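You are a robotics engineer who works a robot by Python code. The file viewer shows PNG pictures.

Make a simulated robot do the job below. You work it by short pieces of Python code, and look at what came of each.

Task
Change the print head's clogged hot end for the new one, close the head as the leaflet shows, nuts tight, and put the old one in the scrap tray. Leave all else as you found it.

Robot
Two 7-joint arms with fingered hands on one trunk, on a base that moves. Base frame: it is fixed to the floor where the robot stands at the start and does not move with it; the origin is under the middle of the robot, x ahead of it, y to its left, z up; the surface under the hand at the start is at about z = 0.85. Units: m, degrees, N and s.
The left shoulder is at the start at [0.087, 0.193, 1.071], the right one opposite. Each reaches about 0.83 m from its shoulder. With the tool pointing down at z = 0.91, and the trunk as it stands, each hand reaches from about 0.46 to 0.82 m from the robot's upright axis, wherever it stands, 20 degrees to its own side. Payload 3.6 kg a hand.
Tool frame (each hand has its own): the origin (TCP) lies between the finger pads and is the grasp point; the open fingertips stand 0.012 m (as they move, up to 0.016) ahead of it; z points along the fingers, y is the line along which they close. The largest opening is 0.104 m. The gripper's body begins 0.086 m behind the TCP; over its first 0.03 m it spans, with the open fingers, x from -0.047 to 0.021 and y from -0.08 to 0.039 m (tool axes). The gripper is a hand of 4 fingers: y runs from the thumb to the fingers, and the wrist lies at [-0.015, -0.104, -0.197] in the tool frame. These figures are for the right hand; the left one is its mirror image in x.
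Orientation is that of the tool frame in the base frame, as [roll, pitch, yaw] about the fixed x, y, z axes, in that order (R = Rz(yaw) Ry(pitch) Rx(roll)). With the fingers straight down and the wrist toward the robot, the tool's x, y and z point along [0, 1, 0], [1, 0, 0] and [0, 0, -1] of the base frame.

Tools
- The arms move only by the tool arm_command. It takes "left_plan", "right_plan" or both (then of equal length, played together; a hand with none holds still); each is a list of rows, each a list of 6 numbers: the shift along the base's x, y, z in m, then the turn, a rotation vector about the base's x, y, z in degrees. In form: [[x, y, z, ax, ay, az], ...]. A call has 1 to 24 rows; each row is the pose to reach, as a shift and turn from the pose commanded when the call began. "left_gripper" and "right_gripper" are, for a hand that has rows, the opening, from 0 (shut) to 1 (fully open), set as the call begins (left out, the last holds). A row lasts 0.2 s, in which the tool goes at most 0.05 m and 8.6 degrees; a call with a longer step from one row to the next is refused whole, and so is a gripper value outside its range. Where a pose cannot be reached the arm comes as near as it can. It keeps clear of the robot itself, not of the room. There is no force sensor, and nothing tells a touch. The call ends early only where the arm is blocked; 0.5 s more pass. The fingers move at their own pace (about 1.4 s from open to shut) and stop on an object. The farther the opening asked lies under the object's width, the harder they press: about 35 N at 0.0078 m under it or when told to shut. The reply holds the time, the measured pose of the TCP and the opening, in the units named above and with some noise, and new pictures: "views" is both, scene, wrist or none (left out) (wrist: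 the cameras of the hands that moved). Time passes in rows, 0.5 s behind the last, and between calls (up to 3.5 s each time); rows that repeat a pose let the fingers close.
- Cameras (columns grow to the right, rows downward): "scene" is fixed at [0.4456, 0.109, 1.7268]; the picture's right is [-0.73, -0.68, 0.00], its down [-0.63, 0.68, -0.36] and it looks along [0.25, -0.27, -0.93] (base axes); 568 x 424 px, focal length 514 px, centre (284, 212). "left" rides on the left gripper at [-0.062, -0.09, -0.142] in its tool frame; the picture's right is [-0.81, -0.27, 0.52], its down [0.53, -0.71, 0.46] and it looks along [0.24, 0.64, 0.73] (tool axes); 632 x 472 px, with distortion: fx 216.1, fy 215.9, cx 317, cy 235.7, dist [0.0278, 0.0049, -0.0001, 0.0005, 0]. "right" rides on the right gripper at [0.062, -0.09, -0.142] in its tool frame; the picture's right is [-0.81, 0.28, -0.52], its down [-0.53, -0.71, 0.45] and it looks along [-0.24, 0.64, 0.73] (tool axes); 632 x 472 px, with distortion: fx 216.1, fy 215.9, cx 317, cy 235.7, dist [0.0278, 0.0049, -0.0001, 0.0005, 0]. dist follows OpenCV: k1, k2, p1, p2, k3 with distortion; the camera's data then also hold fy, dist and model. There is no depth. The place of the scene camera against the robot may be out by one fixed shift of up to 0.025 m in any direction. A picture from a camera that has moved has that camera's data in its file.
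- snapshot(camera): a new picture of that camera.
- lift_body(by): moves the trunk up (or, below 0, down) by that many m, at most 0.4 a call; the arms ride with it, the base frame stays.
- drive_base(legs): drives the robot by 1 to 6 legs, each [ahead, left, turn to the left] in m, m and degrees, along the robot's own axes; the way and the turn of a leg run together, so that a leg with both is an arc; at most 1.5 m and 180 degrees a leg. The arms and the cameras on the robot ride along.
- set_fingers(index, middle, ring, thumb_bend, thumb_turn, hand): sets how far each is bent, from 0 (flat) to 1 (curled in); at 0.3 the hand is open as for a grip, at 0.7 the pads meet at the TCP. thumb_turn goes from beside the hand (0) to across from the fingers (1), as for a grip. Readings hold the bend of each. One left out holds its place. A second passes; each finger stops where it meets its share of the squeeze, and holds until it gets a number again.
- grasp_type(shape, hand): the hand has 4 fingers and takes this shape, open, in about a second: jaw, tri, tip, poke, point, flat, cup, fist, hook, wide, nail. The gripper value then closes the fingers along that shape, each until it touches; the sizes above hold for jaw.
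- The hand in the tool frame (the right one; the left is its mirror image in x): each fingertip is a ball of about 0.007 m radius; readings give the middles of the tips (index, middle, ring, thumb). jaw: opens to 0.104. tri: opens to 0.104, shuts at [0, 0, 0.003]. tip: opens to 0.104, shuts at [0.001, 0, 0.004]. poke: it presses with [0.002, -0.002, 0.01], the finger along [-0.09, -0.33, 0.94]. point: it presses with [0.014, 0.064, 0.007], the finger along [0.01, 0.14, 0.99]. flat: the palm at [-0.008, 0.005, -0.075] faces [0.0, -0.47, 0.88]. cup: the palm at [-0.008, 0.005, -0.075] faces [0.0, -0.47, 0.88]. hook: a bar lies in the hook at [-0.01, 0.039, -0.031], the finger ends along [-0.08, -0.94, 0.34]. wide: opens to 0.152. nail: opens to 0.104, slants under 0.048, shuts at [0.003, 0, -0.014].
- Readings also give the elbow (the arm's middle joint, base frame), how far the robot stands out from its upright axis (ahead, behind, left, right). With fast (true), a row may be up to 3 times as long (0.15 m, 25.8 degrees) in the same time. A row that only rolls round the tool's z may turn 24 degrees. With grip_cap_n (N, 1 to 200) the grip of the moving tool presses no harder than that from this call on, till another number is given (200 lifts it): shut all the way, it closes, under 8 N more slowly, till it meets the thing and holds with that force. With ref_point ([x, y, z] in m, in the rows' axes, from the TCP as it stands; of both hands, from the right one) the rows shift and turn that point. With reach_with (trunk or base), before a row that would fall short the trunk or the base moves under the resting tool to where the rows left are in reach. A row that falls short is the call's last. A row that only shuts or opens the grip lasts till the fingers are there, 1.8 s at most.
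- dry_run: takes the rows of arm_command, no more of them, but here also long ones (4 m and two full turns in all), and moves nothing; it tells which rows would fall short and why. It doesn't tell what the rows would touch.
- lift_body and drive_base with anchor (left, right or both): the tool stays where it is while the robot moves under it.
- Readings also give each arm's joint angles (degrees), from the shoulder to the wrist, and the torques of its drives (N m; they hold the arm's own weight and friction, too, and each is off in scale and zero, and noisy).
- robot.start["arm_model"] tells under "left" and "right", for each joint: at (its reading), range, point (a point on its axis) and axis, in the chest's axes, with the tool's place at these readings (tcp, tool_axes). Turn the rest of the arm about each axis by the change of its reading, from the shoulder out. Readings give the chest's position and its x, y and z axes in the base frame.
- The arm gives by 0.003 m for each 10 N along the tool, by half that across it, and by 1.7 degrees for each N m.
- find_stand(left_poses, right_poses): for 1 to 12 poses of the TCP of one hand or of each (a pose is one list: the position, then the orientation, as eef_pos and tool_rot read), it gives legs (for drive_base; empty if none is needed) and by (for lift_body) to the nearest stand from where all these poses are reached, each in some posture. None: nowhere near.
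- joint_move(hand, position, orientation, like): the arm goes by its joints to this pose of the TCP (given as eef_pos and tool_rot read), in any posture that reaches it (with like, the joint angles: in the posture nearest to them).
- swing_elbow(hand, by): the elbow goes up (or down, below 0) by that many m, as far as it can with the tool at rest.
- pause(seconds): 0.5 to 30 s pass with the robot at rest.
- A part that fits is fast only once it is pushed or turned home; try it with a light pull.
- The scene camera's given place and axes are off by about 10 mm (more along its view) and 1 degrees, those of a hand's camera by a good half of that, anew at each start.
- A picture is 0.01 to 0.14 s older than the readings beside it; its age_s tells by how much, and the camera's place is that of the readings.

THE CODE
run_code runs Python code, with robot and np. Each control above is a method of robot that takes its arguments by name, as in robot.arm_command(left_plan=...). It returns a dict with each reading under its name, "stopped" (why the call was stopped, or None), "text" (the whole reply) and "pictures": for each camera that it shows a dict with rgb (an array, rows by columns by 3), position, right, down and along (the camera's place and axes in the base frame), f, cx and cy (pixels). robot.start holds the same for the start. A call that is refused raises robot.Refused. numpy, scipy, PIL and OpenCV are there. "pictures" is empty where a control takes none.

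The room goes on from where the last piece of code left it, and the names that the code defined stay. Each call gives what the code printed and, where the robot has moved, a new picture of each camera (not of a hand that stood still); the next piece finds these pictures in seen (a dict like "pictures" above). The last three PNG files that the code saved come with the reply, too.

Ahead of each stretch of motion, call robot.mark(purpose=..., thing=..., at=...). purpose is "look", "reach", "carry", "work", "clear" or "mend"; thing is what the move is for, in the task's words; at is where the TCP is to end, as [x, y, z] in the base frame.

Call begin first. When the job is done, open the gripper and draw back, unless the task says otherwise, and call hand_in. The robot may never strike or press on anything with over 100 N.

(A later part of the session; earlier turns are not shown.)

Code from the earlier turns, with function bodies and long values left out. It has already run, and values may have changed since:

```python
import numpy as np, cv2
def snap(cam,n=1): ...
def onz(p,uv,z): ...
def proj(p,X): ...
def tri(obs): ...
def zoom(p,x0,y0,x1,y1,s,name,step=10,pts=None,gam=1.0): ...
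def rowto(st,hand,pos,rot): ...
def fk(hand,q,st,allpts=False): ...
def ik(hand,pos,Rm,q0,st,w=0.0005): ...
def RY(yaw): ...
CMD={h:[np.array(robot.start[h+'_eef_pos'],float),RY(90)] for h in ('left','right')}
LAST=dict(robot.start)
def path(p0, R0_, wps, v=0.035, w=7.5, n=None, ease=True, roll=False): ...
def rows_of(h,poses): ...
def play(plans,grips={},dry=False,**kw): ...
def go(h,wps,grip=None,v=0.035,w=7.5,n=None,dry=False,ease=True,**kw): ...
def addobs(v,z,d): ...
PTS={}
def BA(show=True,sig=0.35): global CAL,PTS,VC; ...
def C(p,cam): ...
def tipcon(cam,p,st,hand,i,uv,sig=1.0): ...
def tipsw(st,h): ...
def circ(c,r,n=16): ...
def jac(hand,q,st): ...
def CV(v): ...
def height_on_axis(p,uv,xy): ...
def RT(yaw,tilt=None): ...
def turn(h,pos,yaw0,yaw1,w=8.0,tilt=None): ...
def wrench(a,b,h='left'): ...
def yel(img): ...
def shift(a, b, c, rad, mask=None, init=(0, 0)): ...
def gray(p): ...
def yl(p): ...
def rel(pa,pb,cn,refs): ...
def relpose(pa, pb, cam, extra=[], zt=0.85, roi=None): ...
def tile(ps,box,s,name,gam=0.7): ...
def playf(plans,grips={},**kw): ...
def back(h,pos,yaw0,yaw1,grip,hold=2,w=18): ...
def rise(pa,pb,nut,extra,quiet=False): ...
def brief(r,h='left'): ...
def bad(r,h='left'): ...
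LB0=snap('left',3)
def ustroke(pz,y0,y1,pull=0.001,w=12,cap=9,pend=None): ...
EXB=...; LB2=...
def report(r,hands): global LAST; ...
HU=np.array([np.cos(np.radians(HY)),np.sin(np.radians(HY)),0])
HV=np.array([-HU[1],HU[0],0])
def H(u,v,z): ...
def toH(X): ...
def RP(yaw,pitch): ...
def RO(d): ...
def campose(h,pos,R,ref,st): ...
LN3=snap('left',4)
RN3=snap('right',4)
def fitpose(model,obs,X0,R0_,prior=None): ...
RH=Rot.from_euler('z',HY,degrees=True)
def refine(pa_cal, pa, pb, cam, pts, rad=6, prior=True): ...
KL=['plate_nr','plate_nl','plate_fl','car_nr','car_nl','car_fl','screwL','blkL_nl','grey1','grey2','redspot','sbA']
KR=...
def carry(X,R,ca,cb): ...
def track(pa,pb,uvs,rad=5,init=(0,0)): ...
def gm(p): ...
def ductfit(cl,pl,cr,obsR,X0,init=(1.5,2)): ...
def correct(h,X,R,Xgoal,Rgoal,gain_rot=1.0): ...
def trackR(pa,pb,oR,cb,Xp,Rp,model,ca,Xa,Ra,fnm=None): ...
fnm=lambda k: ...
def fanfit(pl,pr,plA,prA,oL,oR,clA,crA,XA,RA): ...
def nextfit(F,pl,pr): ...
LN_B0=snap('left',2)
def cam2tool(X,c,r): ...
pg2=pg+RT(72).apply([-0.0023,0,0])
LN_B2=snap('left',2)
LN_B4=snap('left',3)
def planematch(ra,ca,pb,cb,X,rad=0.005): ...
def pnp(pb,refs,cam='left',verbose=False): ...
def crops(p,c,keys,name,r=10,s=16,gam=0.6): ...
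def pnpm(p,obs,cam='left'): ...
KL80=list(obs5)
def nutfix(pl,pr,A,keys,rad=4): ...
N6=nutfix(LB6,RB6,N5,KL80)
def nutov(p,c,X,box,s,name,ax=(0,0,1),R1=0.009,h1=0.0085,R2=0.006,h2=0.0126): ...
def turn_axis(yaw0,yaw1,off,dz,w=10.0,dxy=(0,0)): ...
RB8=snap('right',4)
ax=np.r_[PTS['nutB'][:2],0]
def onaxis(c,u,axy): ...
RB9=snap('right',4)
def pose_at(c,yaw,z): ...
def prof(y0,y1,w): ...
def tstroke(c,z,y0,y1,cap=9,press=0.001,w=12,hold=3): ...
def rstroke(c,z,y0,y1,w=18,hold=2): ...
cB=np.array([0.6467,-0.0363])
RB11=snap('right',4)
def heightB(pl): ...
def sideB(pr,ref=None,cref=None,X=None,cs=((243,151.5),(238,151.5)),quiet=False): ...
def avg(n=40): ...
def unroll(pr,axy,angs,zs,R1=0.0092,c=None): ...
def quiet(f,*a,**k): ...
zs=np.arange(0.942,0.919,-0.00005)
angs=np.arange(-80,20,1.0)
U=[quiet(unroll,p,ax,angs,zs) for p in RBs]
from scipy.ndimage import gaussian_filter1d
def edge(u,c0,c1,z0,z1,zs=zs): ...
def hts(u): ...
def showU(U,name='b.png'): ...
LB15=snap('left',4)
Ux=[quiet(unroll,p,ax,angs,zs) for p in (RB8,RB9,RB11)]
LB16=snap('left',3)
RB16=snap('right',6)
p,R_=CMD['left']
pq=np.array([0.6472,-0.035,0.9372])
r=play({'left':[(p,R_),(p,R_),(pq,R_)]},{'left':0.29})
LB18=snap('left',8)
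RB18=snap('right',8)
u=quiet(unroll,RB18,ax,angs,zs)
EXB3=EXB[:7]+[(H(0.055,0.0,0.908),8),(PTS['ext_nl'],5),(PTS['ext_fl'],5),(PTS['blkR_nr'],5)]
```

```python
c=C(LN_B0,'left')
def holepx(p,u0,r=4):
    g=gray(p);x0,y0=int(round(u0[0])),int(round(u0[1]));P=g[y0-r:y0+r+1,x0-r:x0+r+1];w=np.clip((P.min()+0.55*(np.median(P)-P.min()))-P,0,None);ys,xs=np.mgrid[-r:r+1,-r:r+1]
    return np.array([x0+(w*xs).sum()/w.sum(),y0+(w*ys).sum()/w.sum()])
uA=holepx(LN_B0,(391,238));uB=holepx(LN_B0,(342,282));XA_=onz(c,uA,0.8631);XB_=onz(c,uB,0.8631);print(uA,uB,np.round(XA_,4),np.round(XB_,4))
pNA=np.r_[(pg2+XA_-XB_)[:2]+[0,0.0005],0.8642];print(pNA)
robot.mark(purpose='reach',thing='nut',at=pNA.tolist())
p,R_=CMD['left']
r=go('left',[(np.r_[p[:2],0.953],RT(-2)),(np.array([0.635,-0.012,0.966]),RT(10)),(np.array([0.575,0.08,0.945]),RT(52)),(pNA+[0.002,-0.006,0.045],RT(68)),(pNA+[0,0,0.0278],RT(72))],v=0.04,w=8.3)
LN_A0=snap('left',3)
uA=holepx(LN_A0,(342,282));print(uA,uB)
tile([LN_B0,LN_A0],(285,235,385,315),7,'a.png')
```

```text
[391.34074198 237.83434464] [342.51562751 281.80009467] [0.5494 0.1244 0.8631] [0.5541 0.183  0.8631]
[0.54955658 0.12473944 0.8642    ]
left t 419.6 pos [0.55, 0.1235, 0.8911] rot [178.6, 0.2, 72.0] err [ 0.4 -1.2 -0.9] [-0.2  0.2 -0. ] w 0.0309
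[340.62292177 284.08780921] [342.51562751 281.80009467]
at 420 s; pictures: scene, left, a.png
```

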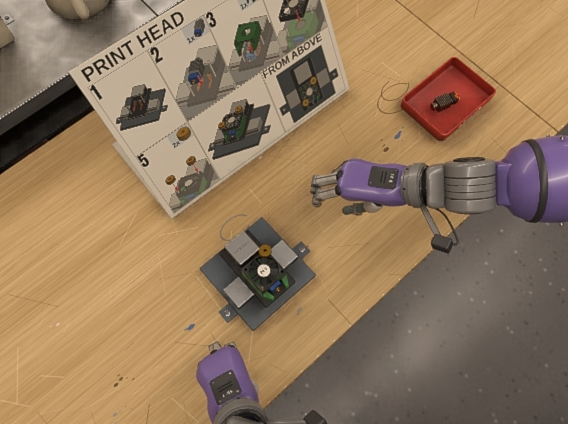

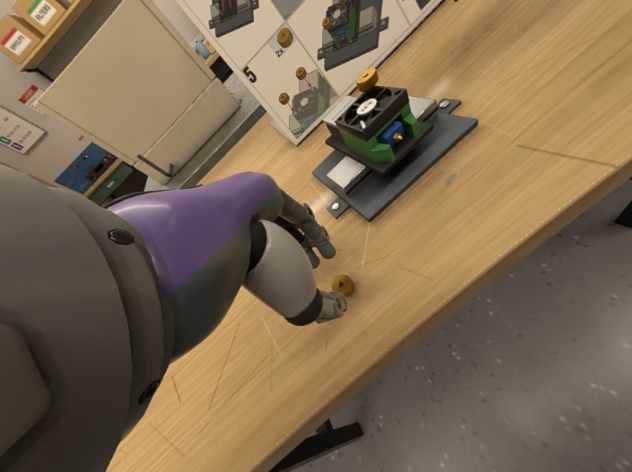

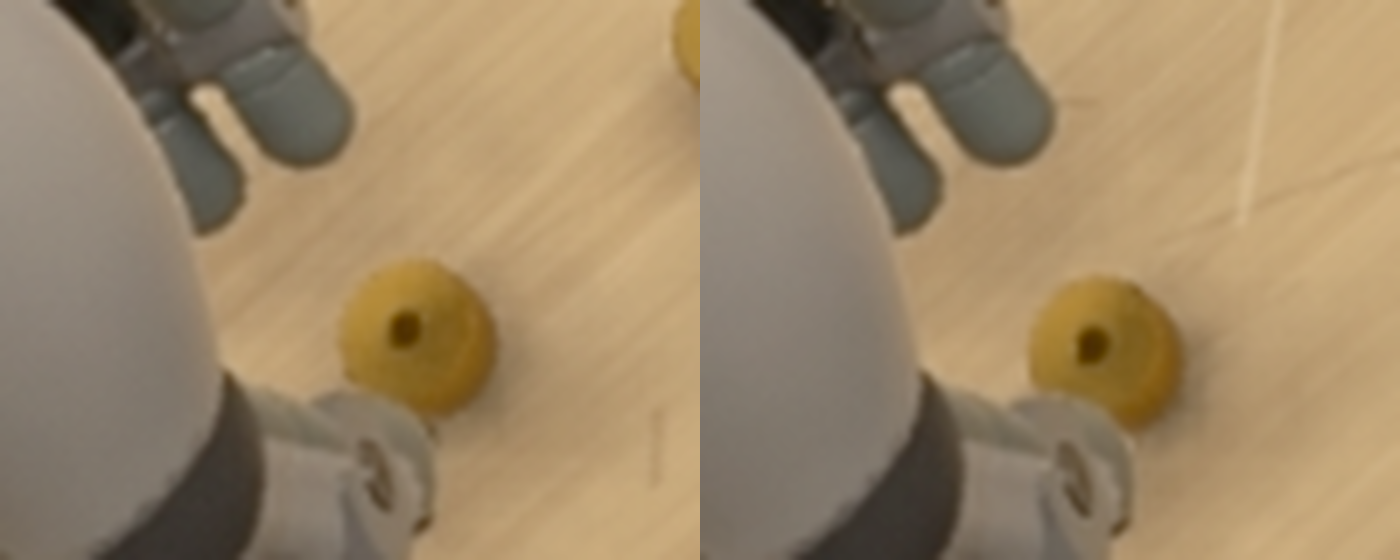

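```python
pg=pNA+[-0.0002,-0.0002,0]
r=play({'left':[(pg+[0,0,d],RT(72)) for d in (0.018,0.007,0.001,0)]})
LN_A1=snap('left',3);u=holepx(LN_A1,(325,272));print(u,holepx(LN_B2,(325,272)))
if np.linalg.norm(u-[325.1,272.2])<1.6:
    r=play({'left':[(pg,RT(72))]*3},{'left':0.10},grip_cap_n=8)
    LN_A2=snap('left',2);print(r['left_fingertips'])
    robot.mark(purpose='carry',thing='nut',at=[0.609,0.007,0.938])
    r=play({'left':[(pg+[0,0,d],RT(72)) for d in (0.004,0.012,0.024)]})
    LN_A3=snap('left',3);print(r['left_fingertips'],holepx(LN_A3,(325,272)),holepx(LN_B4,(325,272)))
    tile([LN_A1,LN_A2,LN_A3],(295,245,355,305),10,'a.png')
else: tile([LN_B2,LN_A1],(295,245,355,305),10,'a.png')
```

```text
left t 420.6 pos [0.5501, 0.1254, 0.8625] rot [178.5, 0.0, 72.0] err [ 0.7  0.9 -1.7] [-0. -0. -0.] w 0.0309
[325.51831347 271.99906956] [325.35231716 271.92941754]
left t 422.3 pos [0.5501, 0.1252, 0.8626] rot [178.5, 0.0, 72.0] err [ 0.7  0.7 -1.6] [-0. -0. -0.] w 0.0131
[[-0.0096, 0.0145, 0.0028], [0.0082, 0.0127, 0.0049], [0.0253, -0.0059, -0.0644], [0.0007, -0.0142, 0.0033]]
left t 423.4 pos [0.5489, 0.1254, 0.8876] rot [178.5, 0.1, 71.9] err [-0.5  0.9 -0.6] [-0.1  0.  -0.1] w 0.014
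[[-0.0096, 0.0145, 0.0028], [0.0091, 0.0132, 0.0032], [0.0249, -0.0037, -0.0661], [-0.0001, -0.0143, 0.0018]] [325.31118174 272.41636488] [325.1003614  272.68397021]
at 423 s; pictures: scene, left, a.png
```

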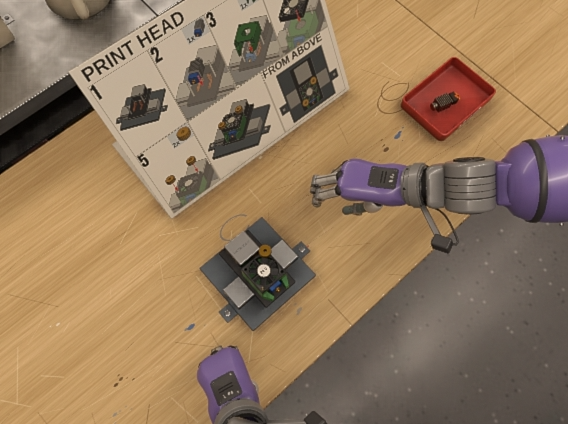

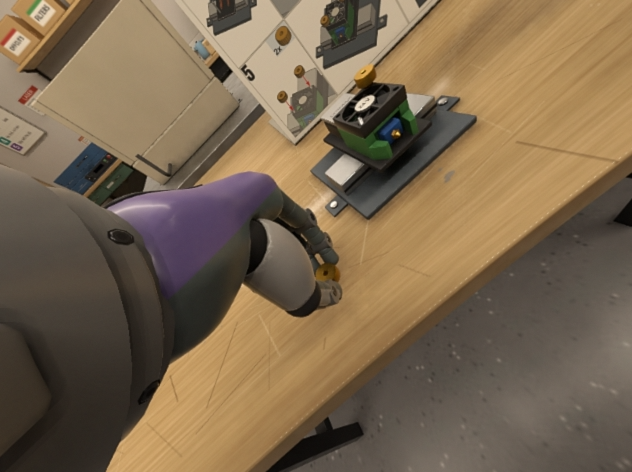

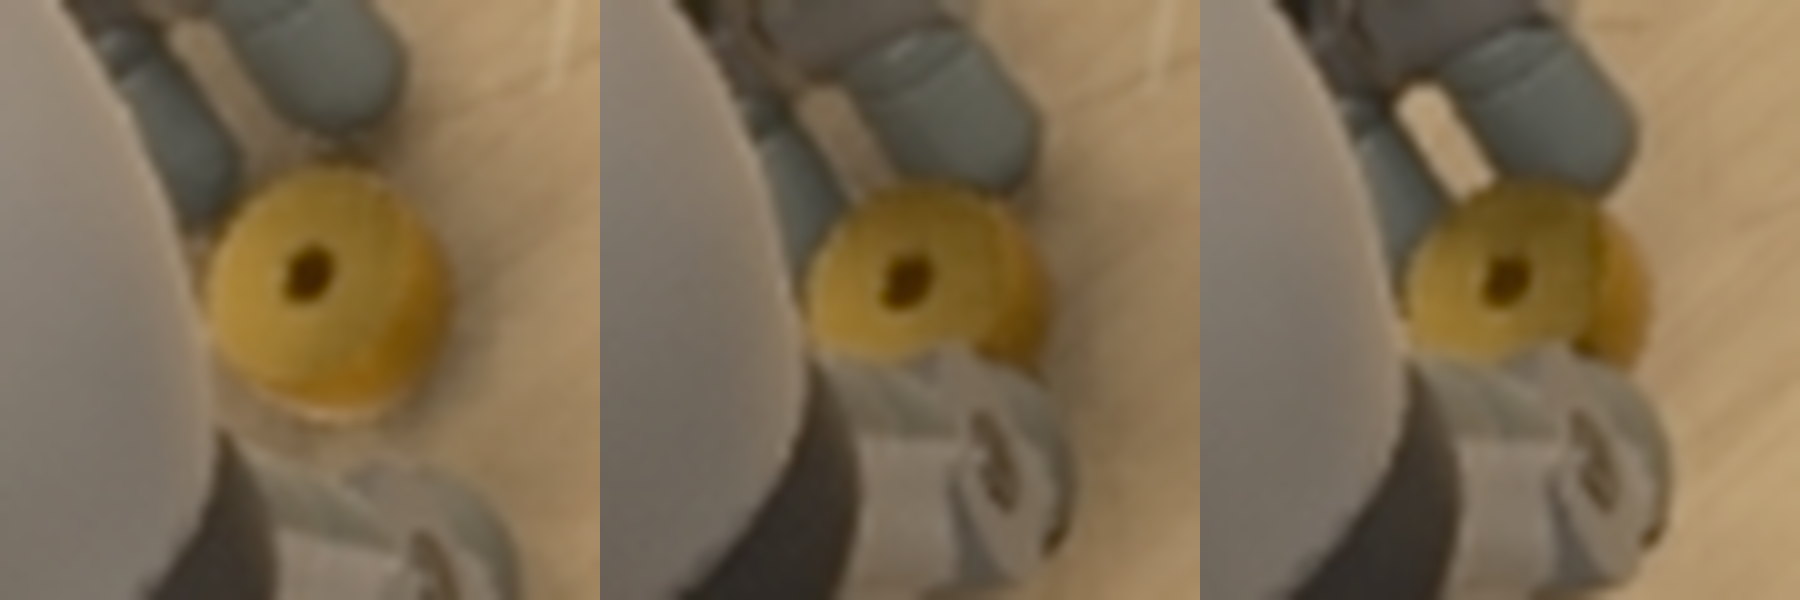

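```python
pA=np.array([0.6084,0.0071,0.9438])
r=go('left',[(np.array([0.562,0.10,0.93]),RT(73)),(np.array([0.59,0.045,0.958]),RT(77)),(pA+[-0.002,0.005,0.011],RT(80)),(pA,RT(80))],v=0.04)
LA5=snap('left',3);RA5=snap('right',5)
crA=refine(CV('RN3'),RN3,RA5,'right',KR)
axA=np.r_[PTS['nutA'][:2],0]
clA=refine(N6['cl'],N6['pl'],LA5,'left',[k for k in KL80 if k not in('hub',)],rad=5)
uLA=holepx(LA5,(325,273));print(uLA)
for z_ in (0.942,0.943,0.944): print(toH(onz(clA,uLA,z_)))
Xp,_=carry(N6['X'],RH,N6['cl'],clA);print('carry',toH(Xp),N6['uL'])
nutov(RA5,crA,Xp,(166,98,202,136),24,'b.png',R2=0.005,h2=0.012)
rd=crops(LA5,clA,['hub','hole_nr','plate_fr','plate_nr','plate_nl','screwR','screwL','blkR_fr','blkR_nr','car_nr','car_nl','nutB'],'a.png',r=12,s=12)
```

```text
left t 425.1 pos [0.608, 0.0068, 0.9421] rot [178.5, 0.1, 80.2] err [-0.4 -0.3 -1.7] [-0.1  0.   0.2] w 0.014
right n 11 of 14 med px 0.06 [-0.21  0.09 -0.79 -0.03 -0.01  0.02]
left n 7 of 10 med px 0.18 [ 0.06 -1.49  0.1  -0.09 -0.12 -0.02]
[325.38913952 272.42544046]
[-18.8  19.2 942. ]
[-19.5  18.9 943. ]
[-20.2  18.6 944. ]
carry [-19.4  20.1 942.5] [324.53898574 273.58233115]
at 425 s; pictures: scene, left, b.png, a.png
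```

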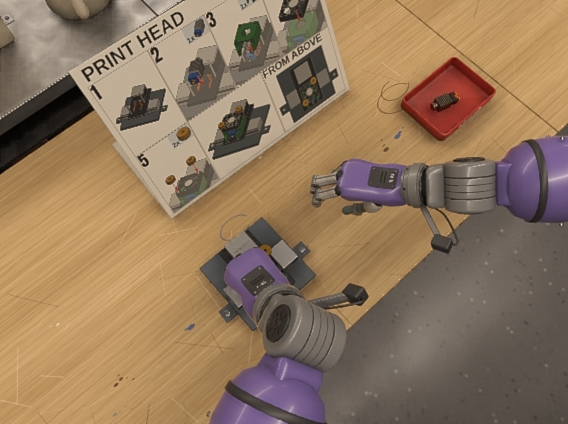

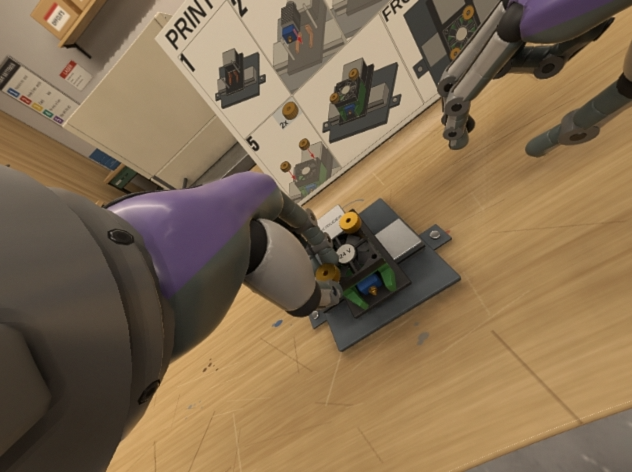

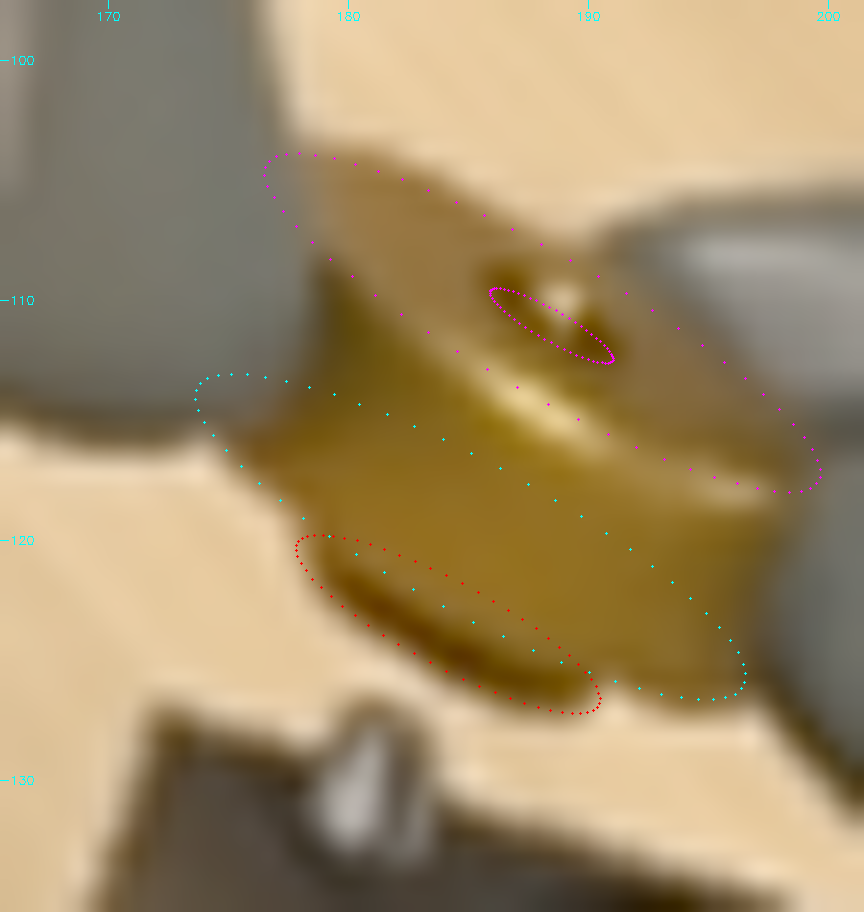

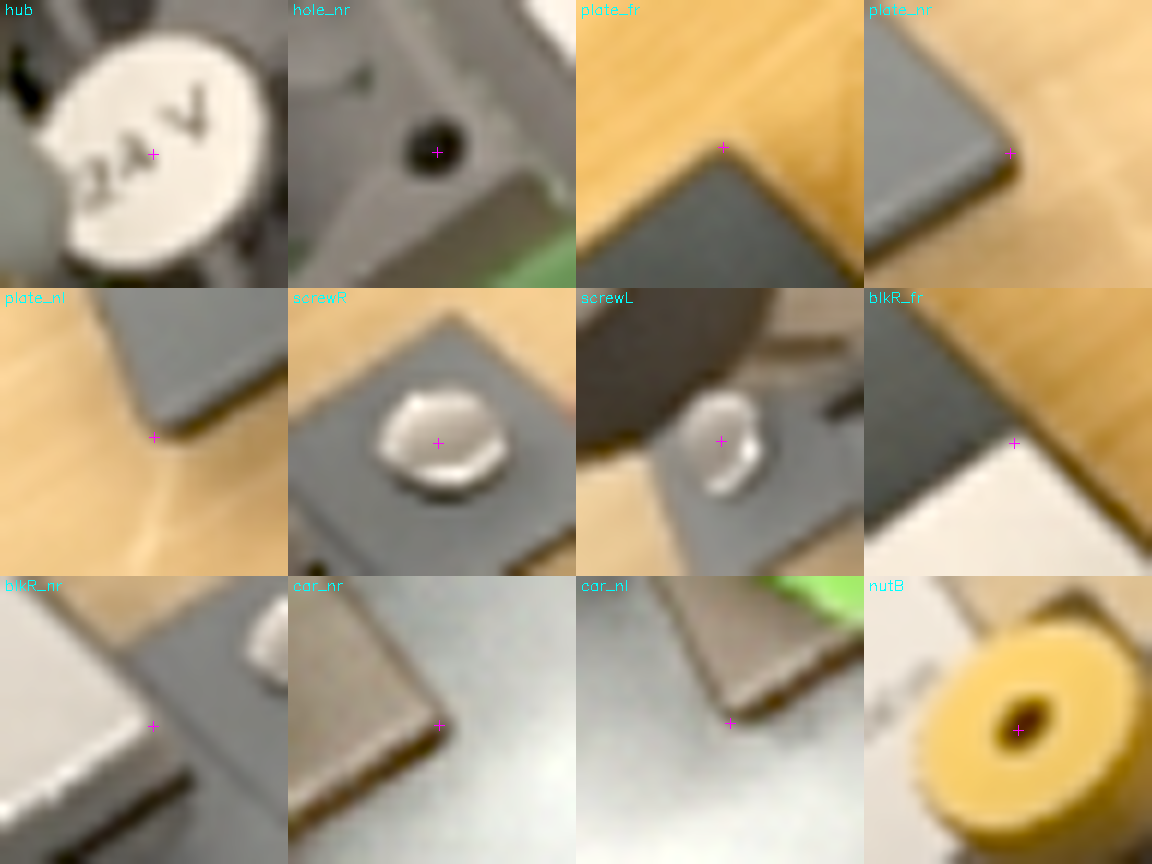

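```python
obsA={k:rd(k,*v) for k,v in dict(hub=(150,151),hole_nr=(435,147),plate_fr=(724,145),plate_nr=(1013,148),plate_nl=(156,431),screwR=(443,438),screwL=(721,441),blkR_fr=(1018,432),blkR_nr=(155,720),car_nr=(446,722),car_nl=(733,715),nutB=(1023,724)).items()}
clA=pnpm(LA5,obsA)
uRA=np.array([188.6,110.9])
XNA,res=tri([(clA,uLA),(crA,uRA)]);print(toH(XNA),res)
print('stud tip px',proj(crA,[axA+[0,0,z_] for z_ in(0.922,0.927)]),toH(axA))
NA5=dict(pl=LA5,pr=RA5,cl=clA,cr=crA,uL=uLA,uR=uRA,X=XNA);KLA=list(obsA)
```

```text
res [0.4, -0.2, 0.3, -0.1, 0.1, -0.1, 0.1, -0.0, -0.0, 0.3, -0.1, 0.0, 0.1, -0.2, -0.1, 0.5, 0.0, 0.0, -0.3, -0.2, -0.1, 0.3, -0.3, -0.0] [ 0.04 -0.84  0.29 -0.05 -0.13 -0.02]
[-19.9  19.2 943. ] [array([0., 0.]), array([0., 0.])]
stud tip px [[180.91175089 131.80407455]
 [182.59135931 126.87560399]] [-19.9  20.1   0. ]
at 425 s; pictures: none, as the robot has not moved
```

```python
r0=dict(LAST);p,R_=CMD['left'];p2=p+HV*0.0006-HU*0.0002
r=play({'left':[(p2-[0,0,d],R_) for d in (0.0015,0.003,0.0046,0.0063)]})
LA7=snap('left',3);RA7=snap('right',5)
NA7=nutfix(LA7,RA7,NA5,KLA)
nutov(RA7,NA7['cr'],NA7['X'],(164,102,200,140),24,'b.png',R2=0.005,h2=0.012)
tile([LA5,LA7],(305,252,350,297),16,'a.png')
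```

```text
left t 426.2 pos [0.608, 0.0079, 0.9377] rot [178.4, 0.1, 80.2] err [-0.2  0.2  0.2] [-0.1 -0.1  0.2] w 0.0144
left n 11 of 12 med px 0.07 [-0.37 -0.62  0.67 -0.01 -0.07 -0.02]
right n 11 of 14 med px 0.04 [-0.28  0.15 -0.86 -0.03  0.    0.02]
in hand [-0.22  0.12] 0.16 right [-3.24  4.62] 0.4 carry [-20.5  19.4 937.4] tri [-20.8  19.5 937.9] [array([0. , 0.1]), array([0.1, 0. ])]
at 426 s; pictures: scene, left, b.png, a.png
```

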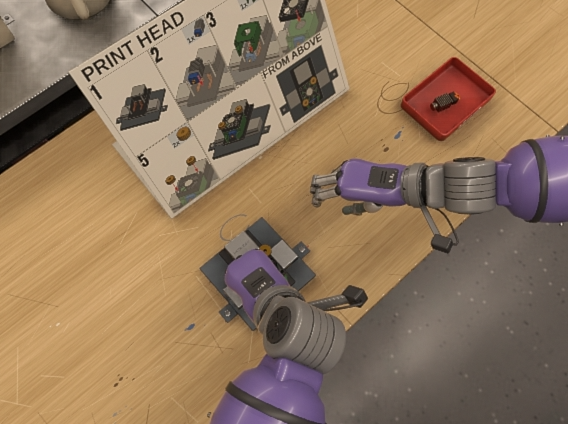

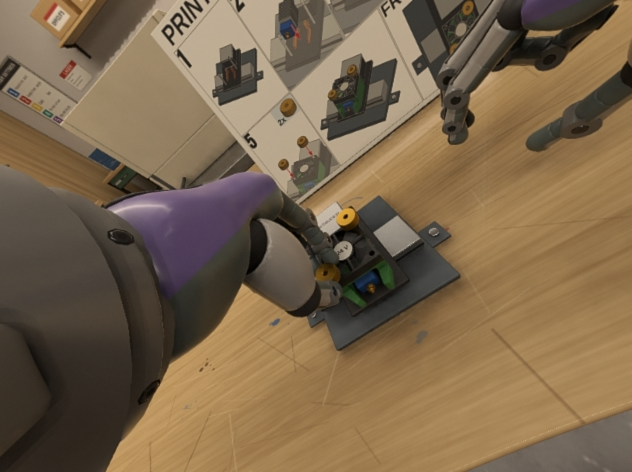

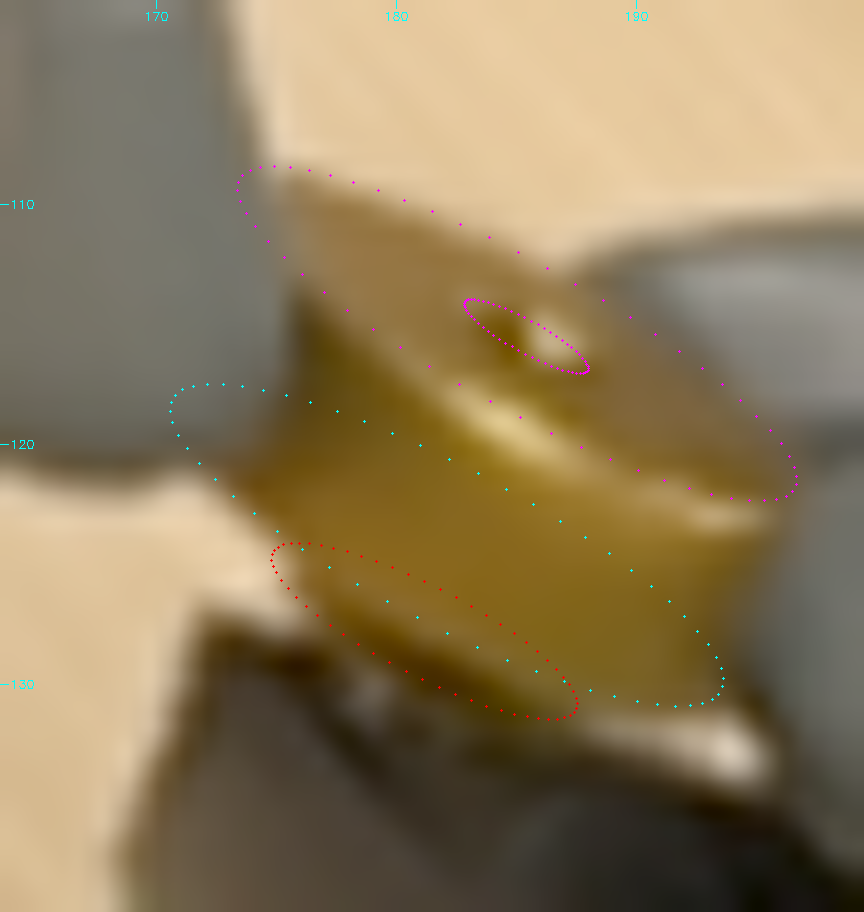

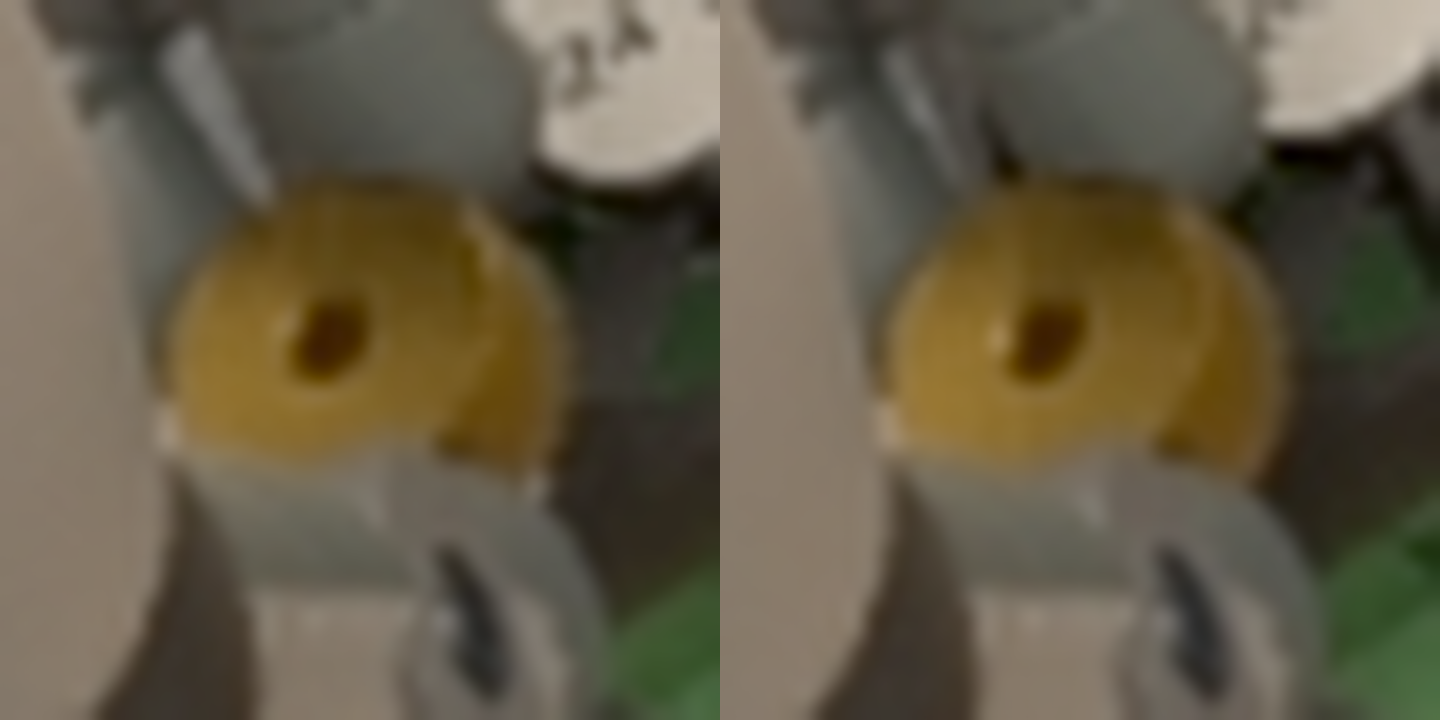

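```python
ps=turn_axis(80,-12,(0.0003,0.0017),-0.0009,w=9,dxy=(0.0003,0))
d=play({'left':ps},dry=True)
robot.mark(purpose='work',thing='nut',at=[0.61,0.0085,0.9366])
r=playf({'left':ps});turnedA=92
print(r['left_fingertips'],r["left joints allow a turn about the tool's z of"],CMD['left'][0])
LA8=snap('left',4);RA8=snap('right',6)
clA8=refine(CV('LN3'),LN3,LA8,'left',KL);crA8=refine(CV('RN3'),RN3,RA8,'right',KR)
u=holepx(LA8,(324,273));print(u,onaxis(clA8,u,axA))
nutov(RA8,crA8,axA+[0,0,0.9373],(164,102,200,140),22,'b.png',R2=0.005,h2=0.012)
zoom(LA8,300,247,355,302,15,'a.png',gam=0.7,pts=[(324.5,273.3)])
```

```text
every row is in reach
left t 429.0 pos [0.6103, 0.0086, 0.937] rot [178.1, -0.1, -12.0] err [-0.  -0.8  0.4] [-0.4 -0.  -0. ] w 0.0141
[[-0.0096, 0.0145, 0.0028], [0.0092, 0.014, 0.0023], [0.0249, -0.0037, -0.0661], [0.0004, -0.0122, 0.0031]] [10.0, -190.0] [0.61033504 0.00943957 0.9366    ]
left n 9 of 12 med px 0.14 [ 0.23 -0.5  -0.03 -0.16 -0.07 -0.17]
right n 11 of 14 med px 0.05 [-0.2   0.02 -0.88 -0.02 -0.01  0.  ]
[323.45278596 272.72165046] (np.float64(937.77), array([-0.01,  0.01]))
at 429 s; pictures: scene, left, b.png, a.png
```

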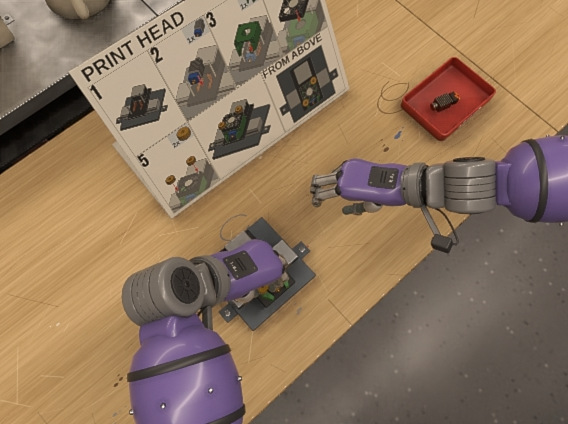

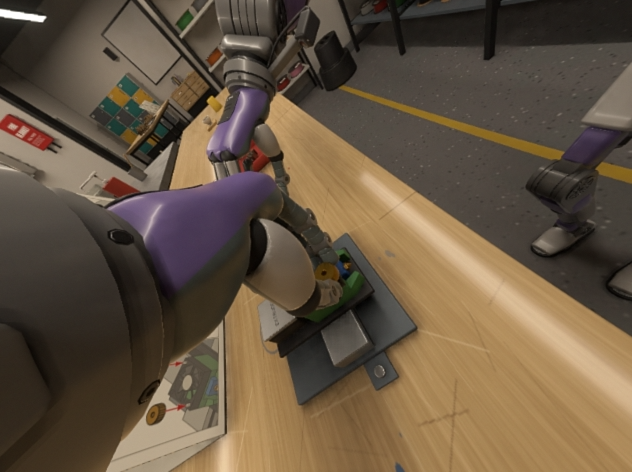

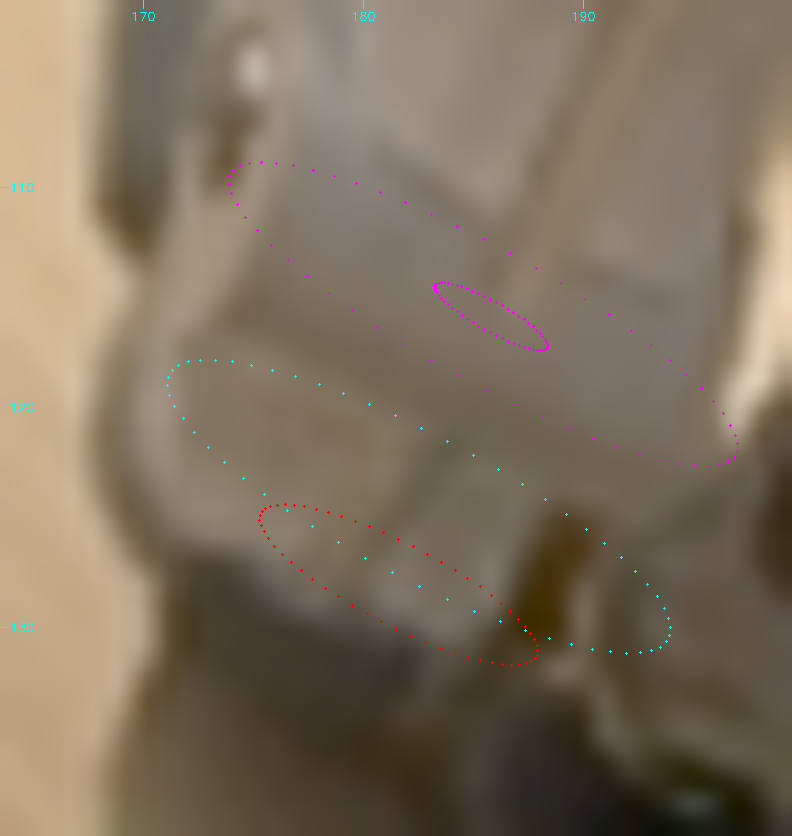

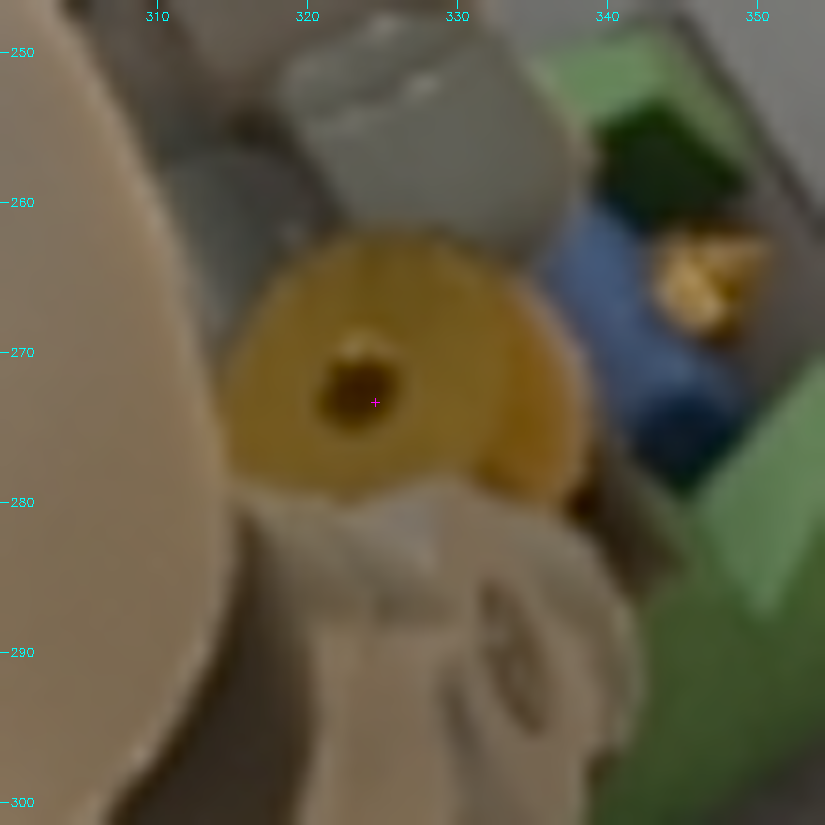

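```python
cA=np.array([0.6101,0.0073])
def heightA(pl):
    c=quiet(refine,clA8,LA8,pl,'left',[k for k in KL if k not in('hub','hole_nr','hole_fl')]);s,q=shift(gray(LA8),gray(pl),uA8,6,init=holepx(pl,(324,273))-uA8)
    print('   hole px',np.round(uA8+s,2),round(float(q),2),'z',onaxis(c,uA8+s,axA))
uA8=holepx(LA8,(324,273));print(KL)
zc=0.939;LAs=[LA8]
r=rstroke(cA,zc,-12,155)
LA9=snap('left',3);RA9=snap('right',6)
zoom(LA9,300,247,355,302,12,'a.png',gam=0.7,pts=[(324.5,273.3)])
u=holepx(LA9,(325,274));print(u)
tile([RA9],(160,96,204,140),16,'b.png')
if not bad(r) and np.linalg.norm(u-[324.7,273.7])<3:
    for k in range(2):
        r=tstroke(cA,zc,155,-12,press=0.0009);turnedA+=167
        print('   turned',turnedA,np.round(np.array(r['left_fingertips'])[[0,1,3]]*1000,1).tolist())
        LAs.append(snap('left',4));heightA(LAs[-1])
        if bad(r) or r['left_grip_width']<0.010 or k==1: break
        zc-=0.0003;r=rstroke(cA,zc,-12,155)
        if bad(r):break
```

```text
['plate_nr', 'plate_nl', 'plate_fl', 'car_nr', 'car_nl', 'car_fl', 'screwL', 'blkL_nl', 'grey1', 'grey2', 'redspot', 'sbA']
left t 432.9 pos [0.6093, 0.0051, 0.938] rot [178.6, 0.1, 154.9] err [-0.4 -0.5 -1. ] [-0.1 -0.  -0.1] w 0.0314
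[324.23105863 275.7023876 ]
left t 437.6 pos [0.6095, 0.0087, 0.9375] rot [178.3, -0.2, -12.1] err [-0.7 -0.3 -0.6] [-0.2 -0.2 -0.1] w 0.014
   turned 259 [[-8.0, 13.4, 3.8], [9.0, 12.4, 3.7], [1.1, -13.9, 1.9]]
   hole px [323.55 273.9 ] 0.2 z (np.float64(937.16), array([-0.07,  0.11]))
left t 441.5 pos [0.6107, 0.0064, 0.9373] rot [178.7, 0.2, 155.2] err [ 1.   0.8 -1.4] [-0.3 -0.1  0.2] w 0.0294
left t 446.1 pos [0.6099, 0.0087, 0.9357] rot [178.3, -0.2, -12.2] err [-0.3 -0.3 -2.1] [-0.2 -0.2 -0.2] w 0.0148
   turned 426 [[-9.1, 12.9, 2.9], [8.8, 13.3, 3.8], [0.7, -13.8, 1.7]]
   hole px [323.92 273.82] 0.23 z (np.float64(936.86), array([-0.16,  0.23]))
at 446 s; pictures: scene, a.png, b.png
```

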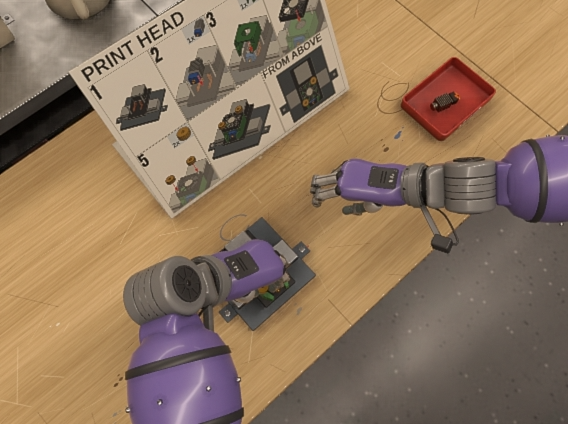

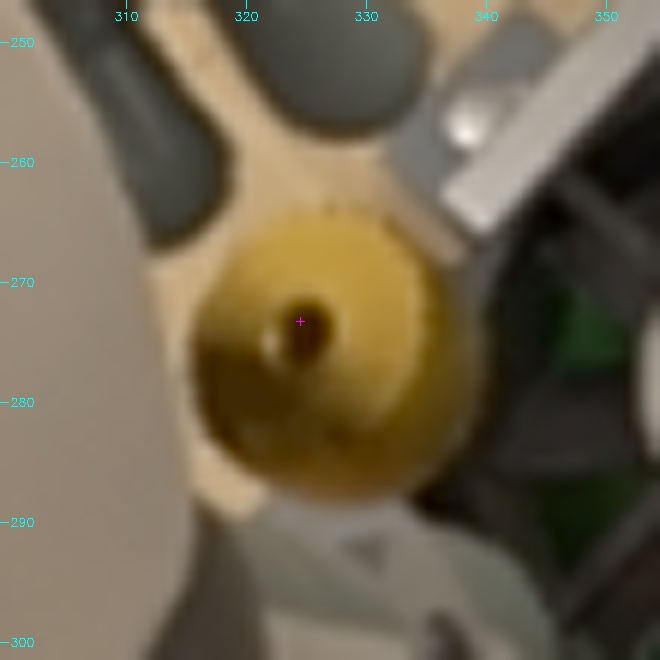

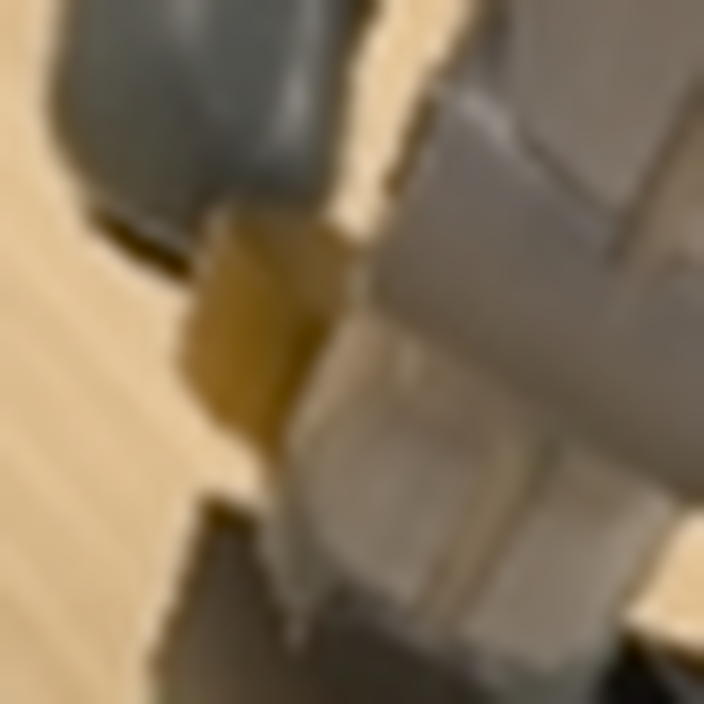

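```python
def sideA(pr):
    u=quiet(unroll,pr,axA,angs,zs);pf=u[:,12:40,2].mean(1);g=np.gradient(gaussian_filter1d(pf,4));m=(zs>0.9235)&(zs<0.9305);w=np.clip(g*m-0.4*(g*m).max(),0,None)
    return round(float((w*zs).sum()/w.sum()*1000),2),u
h,u=sideA(RA9);UA=[u];print('side at 92',h)
for k in range(6):
    zc=max(0.9366,zc-0.00033);r=rstroke(cA,zc,-12,155)
    h,u=sideA(snap('right',6));UA.append(u);print('   side at',turnedA,h)
    if bad(r):break
    r=tstroke(cA,zc,155,-12,press=0.0008);turnedA+=167
    print('   turned',turnedA,np.round(np.array(r['left_fingertips'])[[0,1,3]]*1000,1).tolist())
    LAs.append(snap('left',4));heightA(LAs[-1])
    if bad(r) or r['left_grip_width']<0.010: break
showU(UA)
```

```text
side at 92 928.17
left t 449.9 pos [0.61, 0.0052, 0.9375] rot [178.8, 0.2, 155.2] err [ 0.3 -0.4 -0.9] [-0.4 -0.1  0.2] w 0.0304
   side at 426 927.51
left t 454.6 pos [0.61, 0.0081, 0.9367] rot [178.4, -0.3, -12.1] err [-0.2 -0.9 -0.9] [-0.2 -0.3 -0.1] w 0.0141
   turned 593 [[-8.3, 13.9, 3.9], [8.5, 13.8, 4.3], [0.5, -13.8, 3.3]]
   hole px [324.01 273.94] 0.33 z (np.float64(936.56), array([-0.1 ,  0.14]))
left t 458.5 pos [0.6087, 0.005, 0.937] rot [178.6, 0.3, 155.0] err [-1.  -0.6 -1. ] [-0.2 -0.2 -0. ] w 0.0309
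   side at 593 927.19
left t 463.3 pos [0.61, 0.0084, 0.9355] rot [178.2, -0.1, -12.0] err [-0.2 -0.6 -1.7] [-0.3 -0.  -0. ] w 0.013
   turned 760 [[-9.1, 14.6, 4.3], [8.5, 14.1, 4.0], [0.2, -12.5, 3.1]]
   hole px [324.05 273.53] 0.27 z (np.float64(936.47), array([-0.1 ,  0.14]))
left t 467.3 pos [0.6088, 0.0076, 0.9373] rot [178.4, -0.1, 155.3] err [-0.9  2.  -0.4] [0.1 0.  0.3] w 0.03
   side at 760 926.95
left t 472.4 pos [0.611, 0.0081, 0.9359] rot [178.4, 0.0, -12.1] err [ 0.8 -0.9 -1. ] [-0.1  0.  -0.1] w 0.0152
   turned 927 [[-7.8, 12.3, 3.9], [10.1, 13.1, 4.7], [0.0, -13.9, 2.0]]
   hole px [323.91 274.13] 0.35 z (np.float64(936.32), array([-0.09,  0.13]))
left t 476.3 pos [0.6093, 0.0054, 0.9359] rot [178.8, 0.1, 155.3] err [-0.4 -0.2 -1.5] [-0.3  0.   0.3] w 0.0291
   side at 927 926.54
left t 480.7 pos [0.6086, 0.0082, 0.9356] rot [178.1, 0.0, -12.1] err [-1.6 -0.8 -1. ] [-0.4  0.1 -0.1] w 0.0155
   turned 1094 [[-9.4, 13.2, 3.6], [8.2, 13.8, 3.4], [0.1, -13.7, 1.7]]
   hole px [324.31 274.32] 0.28 z (np.float64(935.74), array([-0.01,  0.01]))
left t 484.8 pos [0.609, 0.0041, 0.936] rot [178.4, -0.1, 155.1] err [-0.7 -1.5 -1. ] [0.1 0.  0.1] w 0.0287
   side at 1094 926.35
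left t 489.5 pos [0.6105, 0.0085, 0.936] rot [178.0, 0.1, -12.1] err [ 0.3 -0.5 -0.2] [-0.5  0.2 -0.1] w 0.0148
   turned 1261 [[-9.5, 13.4, 4.0], [9.1, 13.4, 3.4], [1.4, -14.2, 2.2]]
   hole px [323.91 273.89] 0.27 z (np.float64(935.56), array([ 0.03, -0.04]))
left t 493.6 pos [0.6088, 0.0057, 0.9358] rot [178.6, 0.1, 154.9] err [-0.9  0.1 -0.9] [-0.1 -0.  -0.1] w 0.0283
   side at 1261 926.13
left t 498.4 pos [0.6088, 0.0088, 0.9345] rot [178.3, -0.2, -11.9] err [-1.4 -0.2 -1.4] [-0.2 -0.2  0.1] w 0.0142
   turned 1428 [[-9.6, 12.8, 4.3], [9.4, 13.5, 2.8], [1.1, -12.5, 2.3]]
   hole px [323.58 273.69] 0.18 z (np.float64(935.32), array([-0.  ,  0.01]))
at 498 s; pictures: scene, b.png
```

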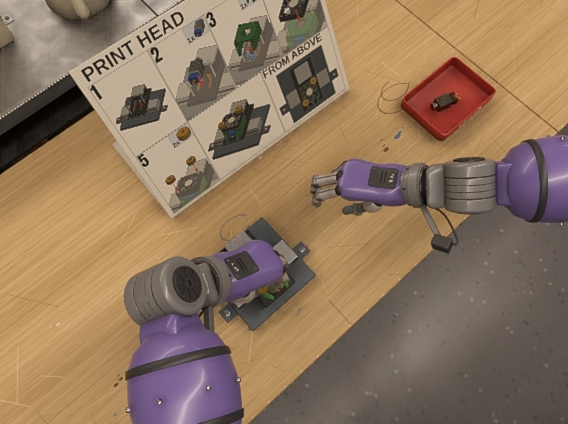

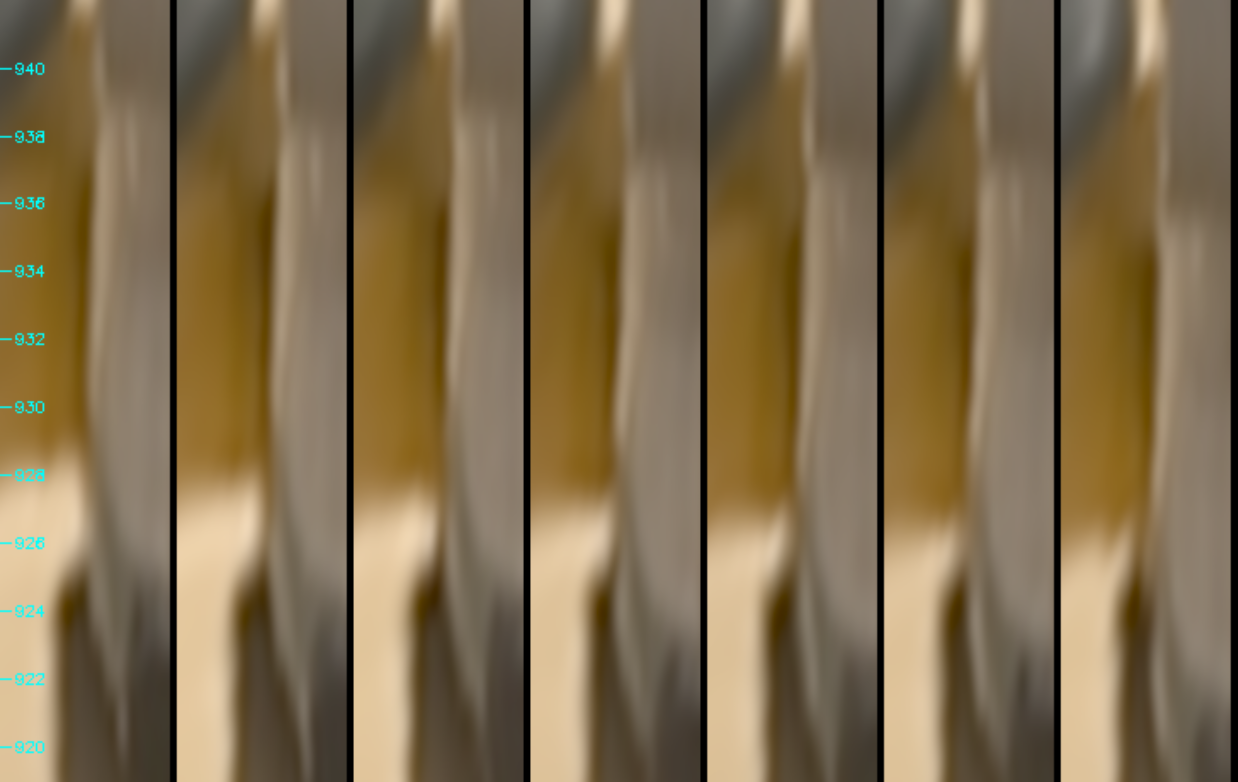

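```python
def eA(u):
    pf=u[:,6:28,2].mean(1);g=np.gradient(gaussian_filter1d(pf,4));m=(zs>0.9235)&(zs<0.9305);w=np.clip(g*m-0.4*(g*m).max(),0,None);return round(float((w*zs).sum()/w.sum()*1000),2)
r=rstroke(cA,0.9365,-12,155)
h,u=sideA(snap('right',8));UA.append(u);print([eA(u) for u in UA])
if not bad(r):
    r=tstroke(cA,0.9363,155,-12,cap=11,press=0.0006,w=11);turnedA+=167
    print('   turned',turnedA,np.round(np.array(r['left_fingertips'])[[0,1,3]]*1000,1).tolist())
    LAs.append(snap('left',4));heightA(LAs[-1])
if not bad(r) and r['left_grip_width']>0.010:
    r=rstroke(cA,0.9365,-12,155)
    h,u=sideA(snap('right',8));UA.append(u);print([eA(u) for u in UA])
tile(LAs[-2:],(300,247,355,302),13,'a.png')
```

```text
left t 502.3 pos [0.609, 0.005, 0.9368] rot [178.7, 0.2, 155.2] err [-0.7 -0.6  0.3] [-0.3 -0.1  0.2] w 0.0313
[928.09, 927.41, 927.07, 926.89, 926.5, 926.21, 925.95, 925.57]
left t 507.5 pos [0.6118, 0.0082, 0.9349] rot [178.0, 0.2, -11.9] err [ 1.6 -0.8 -0.8] [-0.4  0.3  0.1] w 0.0145
   turned 1595 [[-8.2, 14.3, 3.7], [8.9, 10.5, 2.6], [-0.2, -14.1, 2.4]]
   hole px [325.5  273.08] 0.33 z (np.float64(935.1), array([-0.04,  0.05]))
left t 511.4 pos [0.609, 0.0059, 0.9364] rot [178.3, 0.2, 155.1] err [-0.7  0.3 -0.1] [ 0.1 -0.3  0.1] w 0.0316
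[928.09, 927.41, 927.07, 926.89, 926.5, 926.21, 925.95, 925.57, 925.28]
at 511 s; pictures: scene, left, a.png
```

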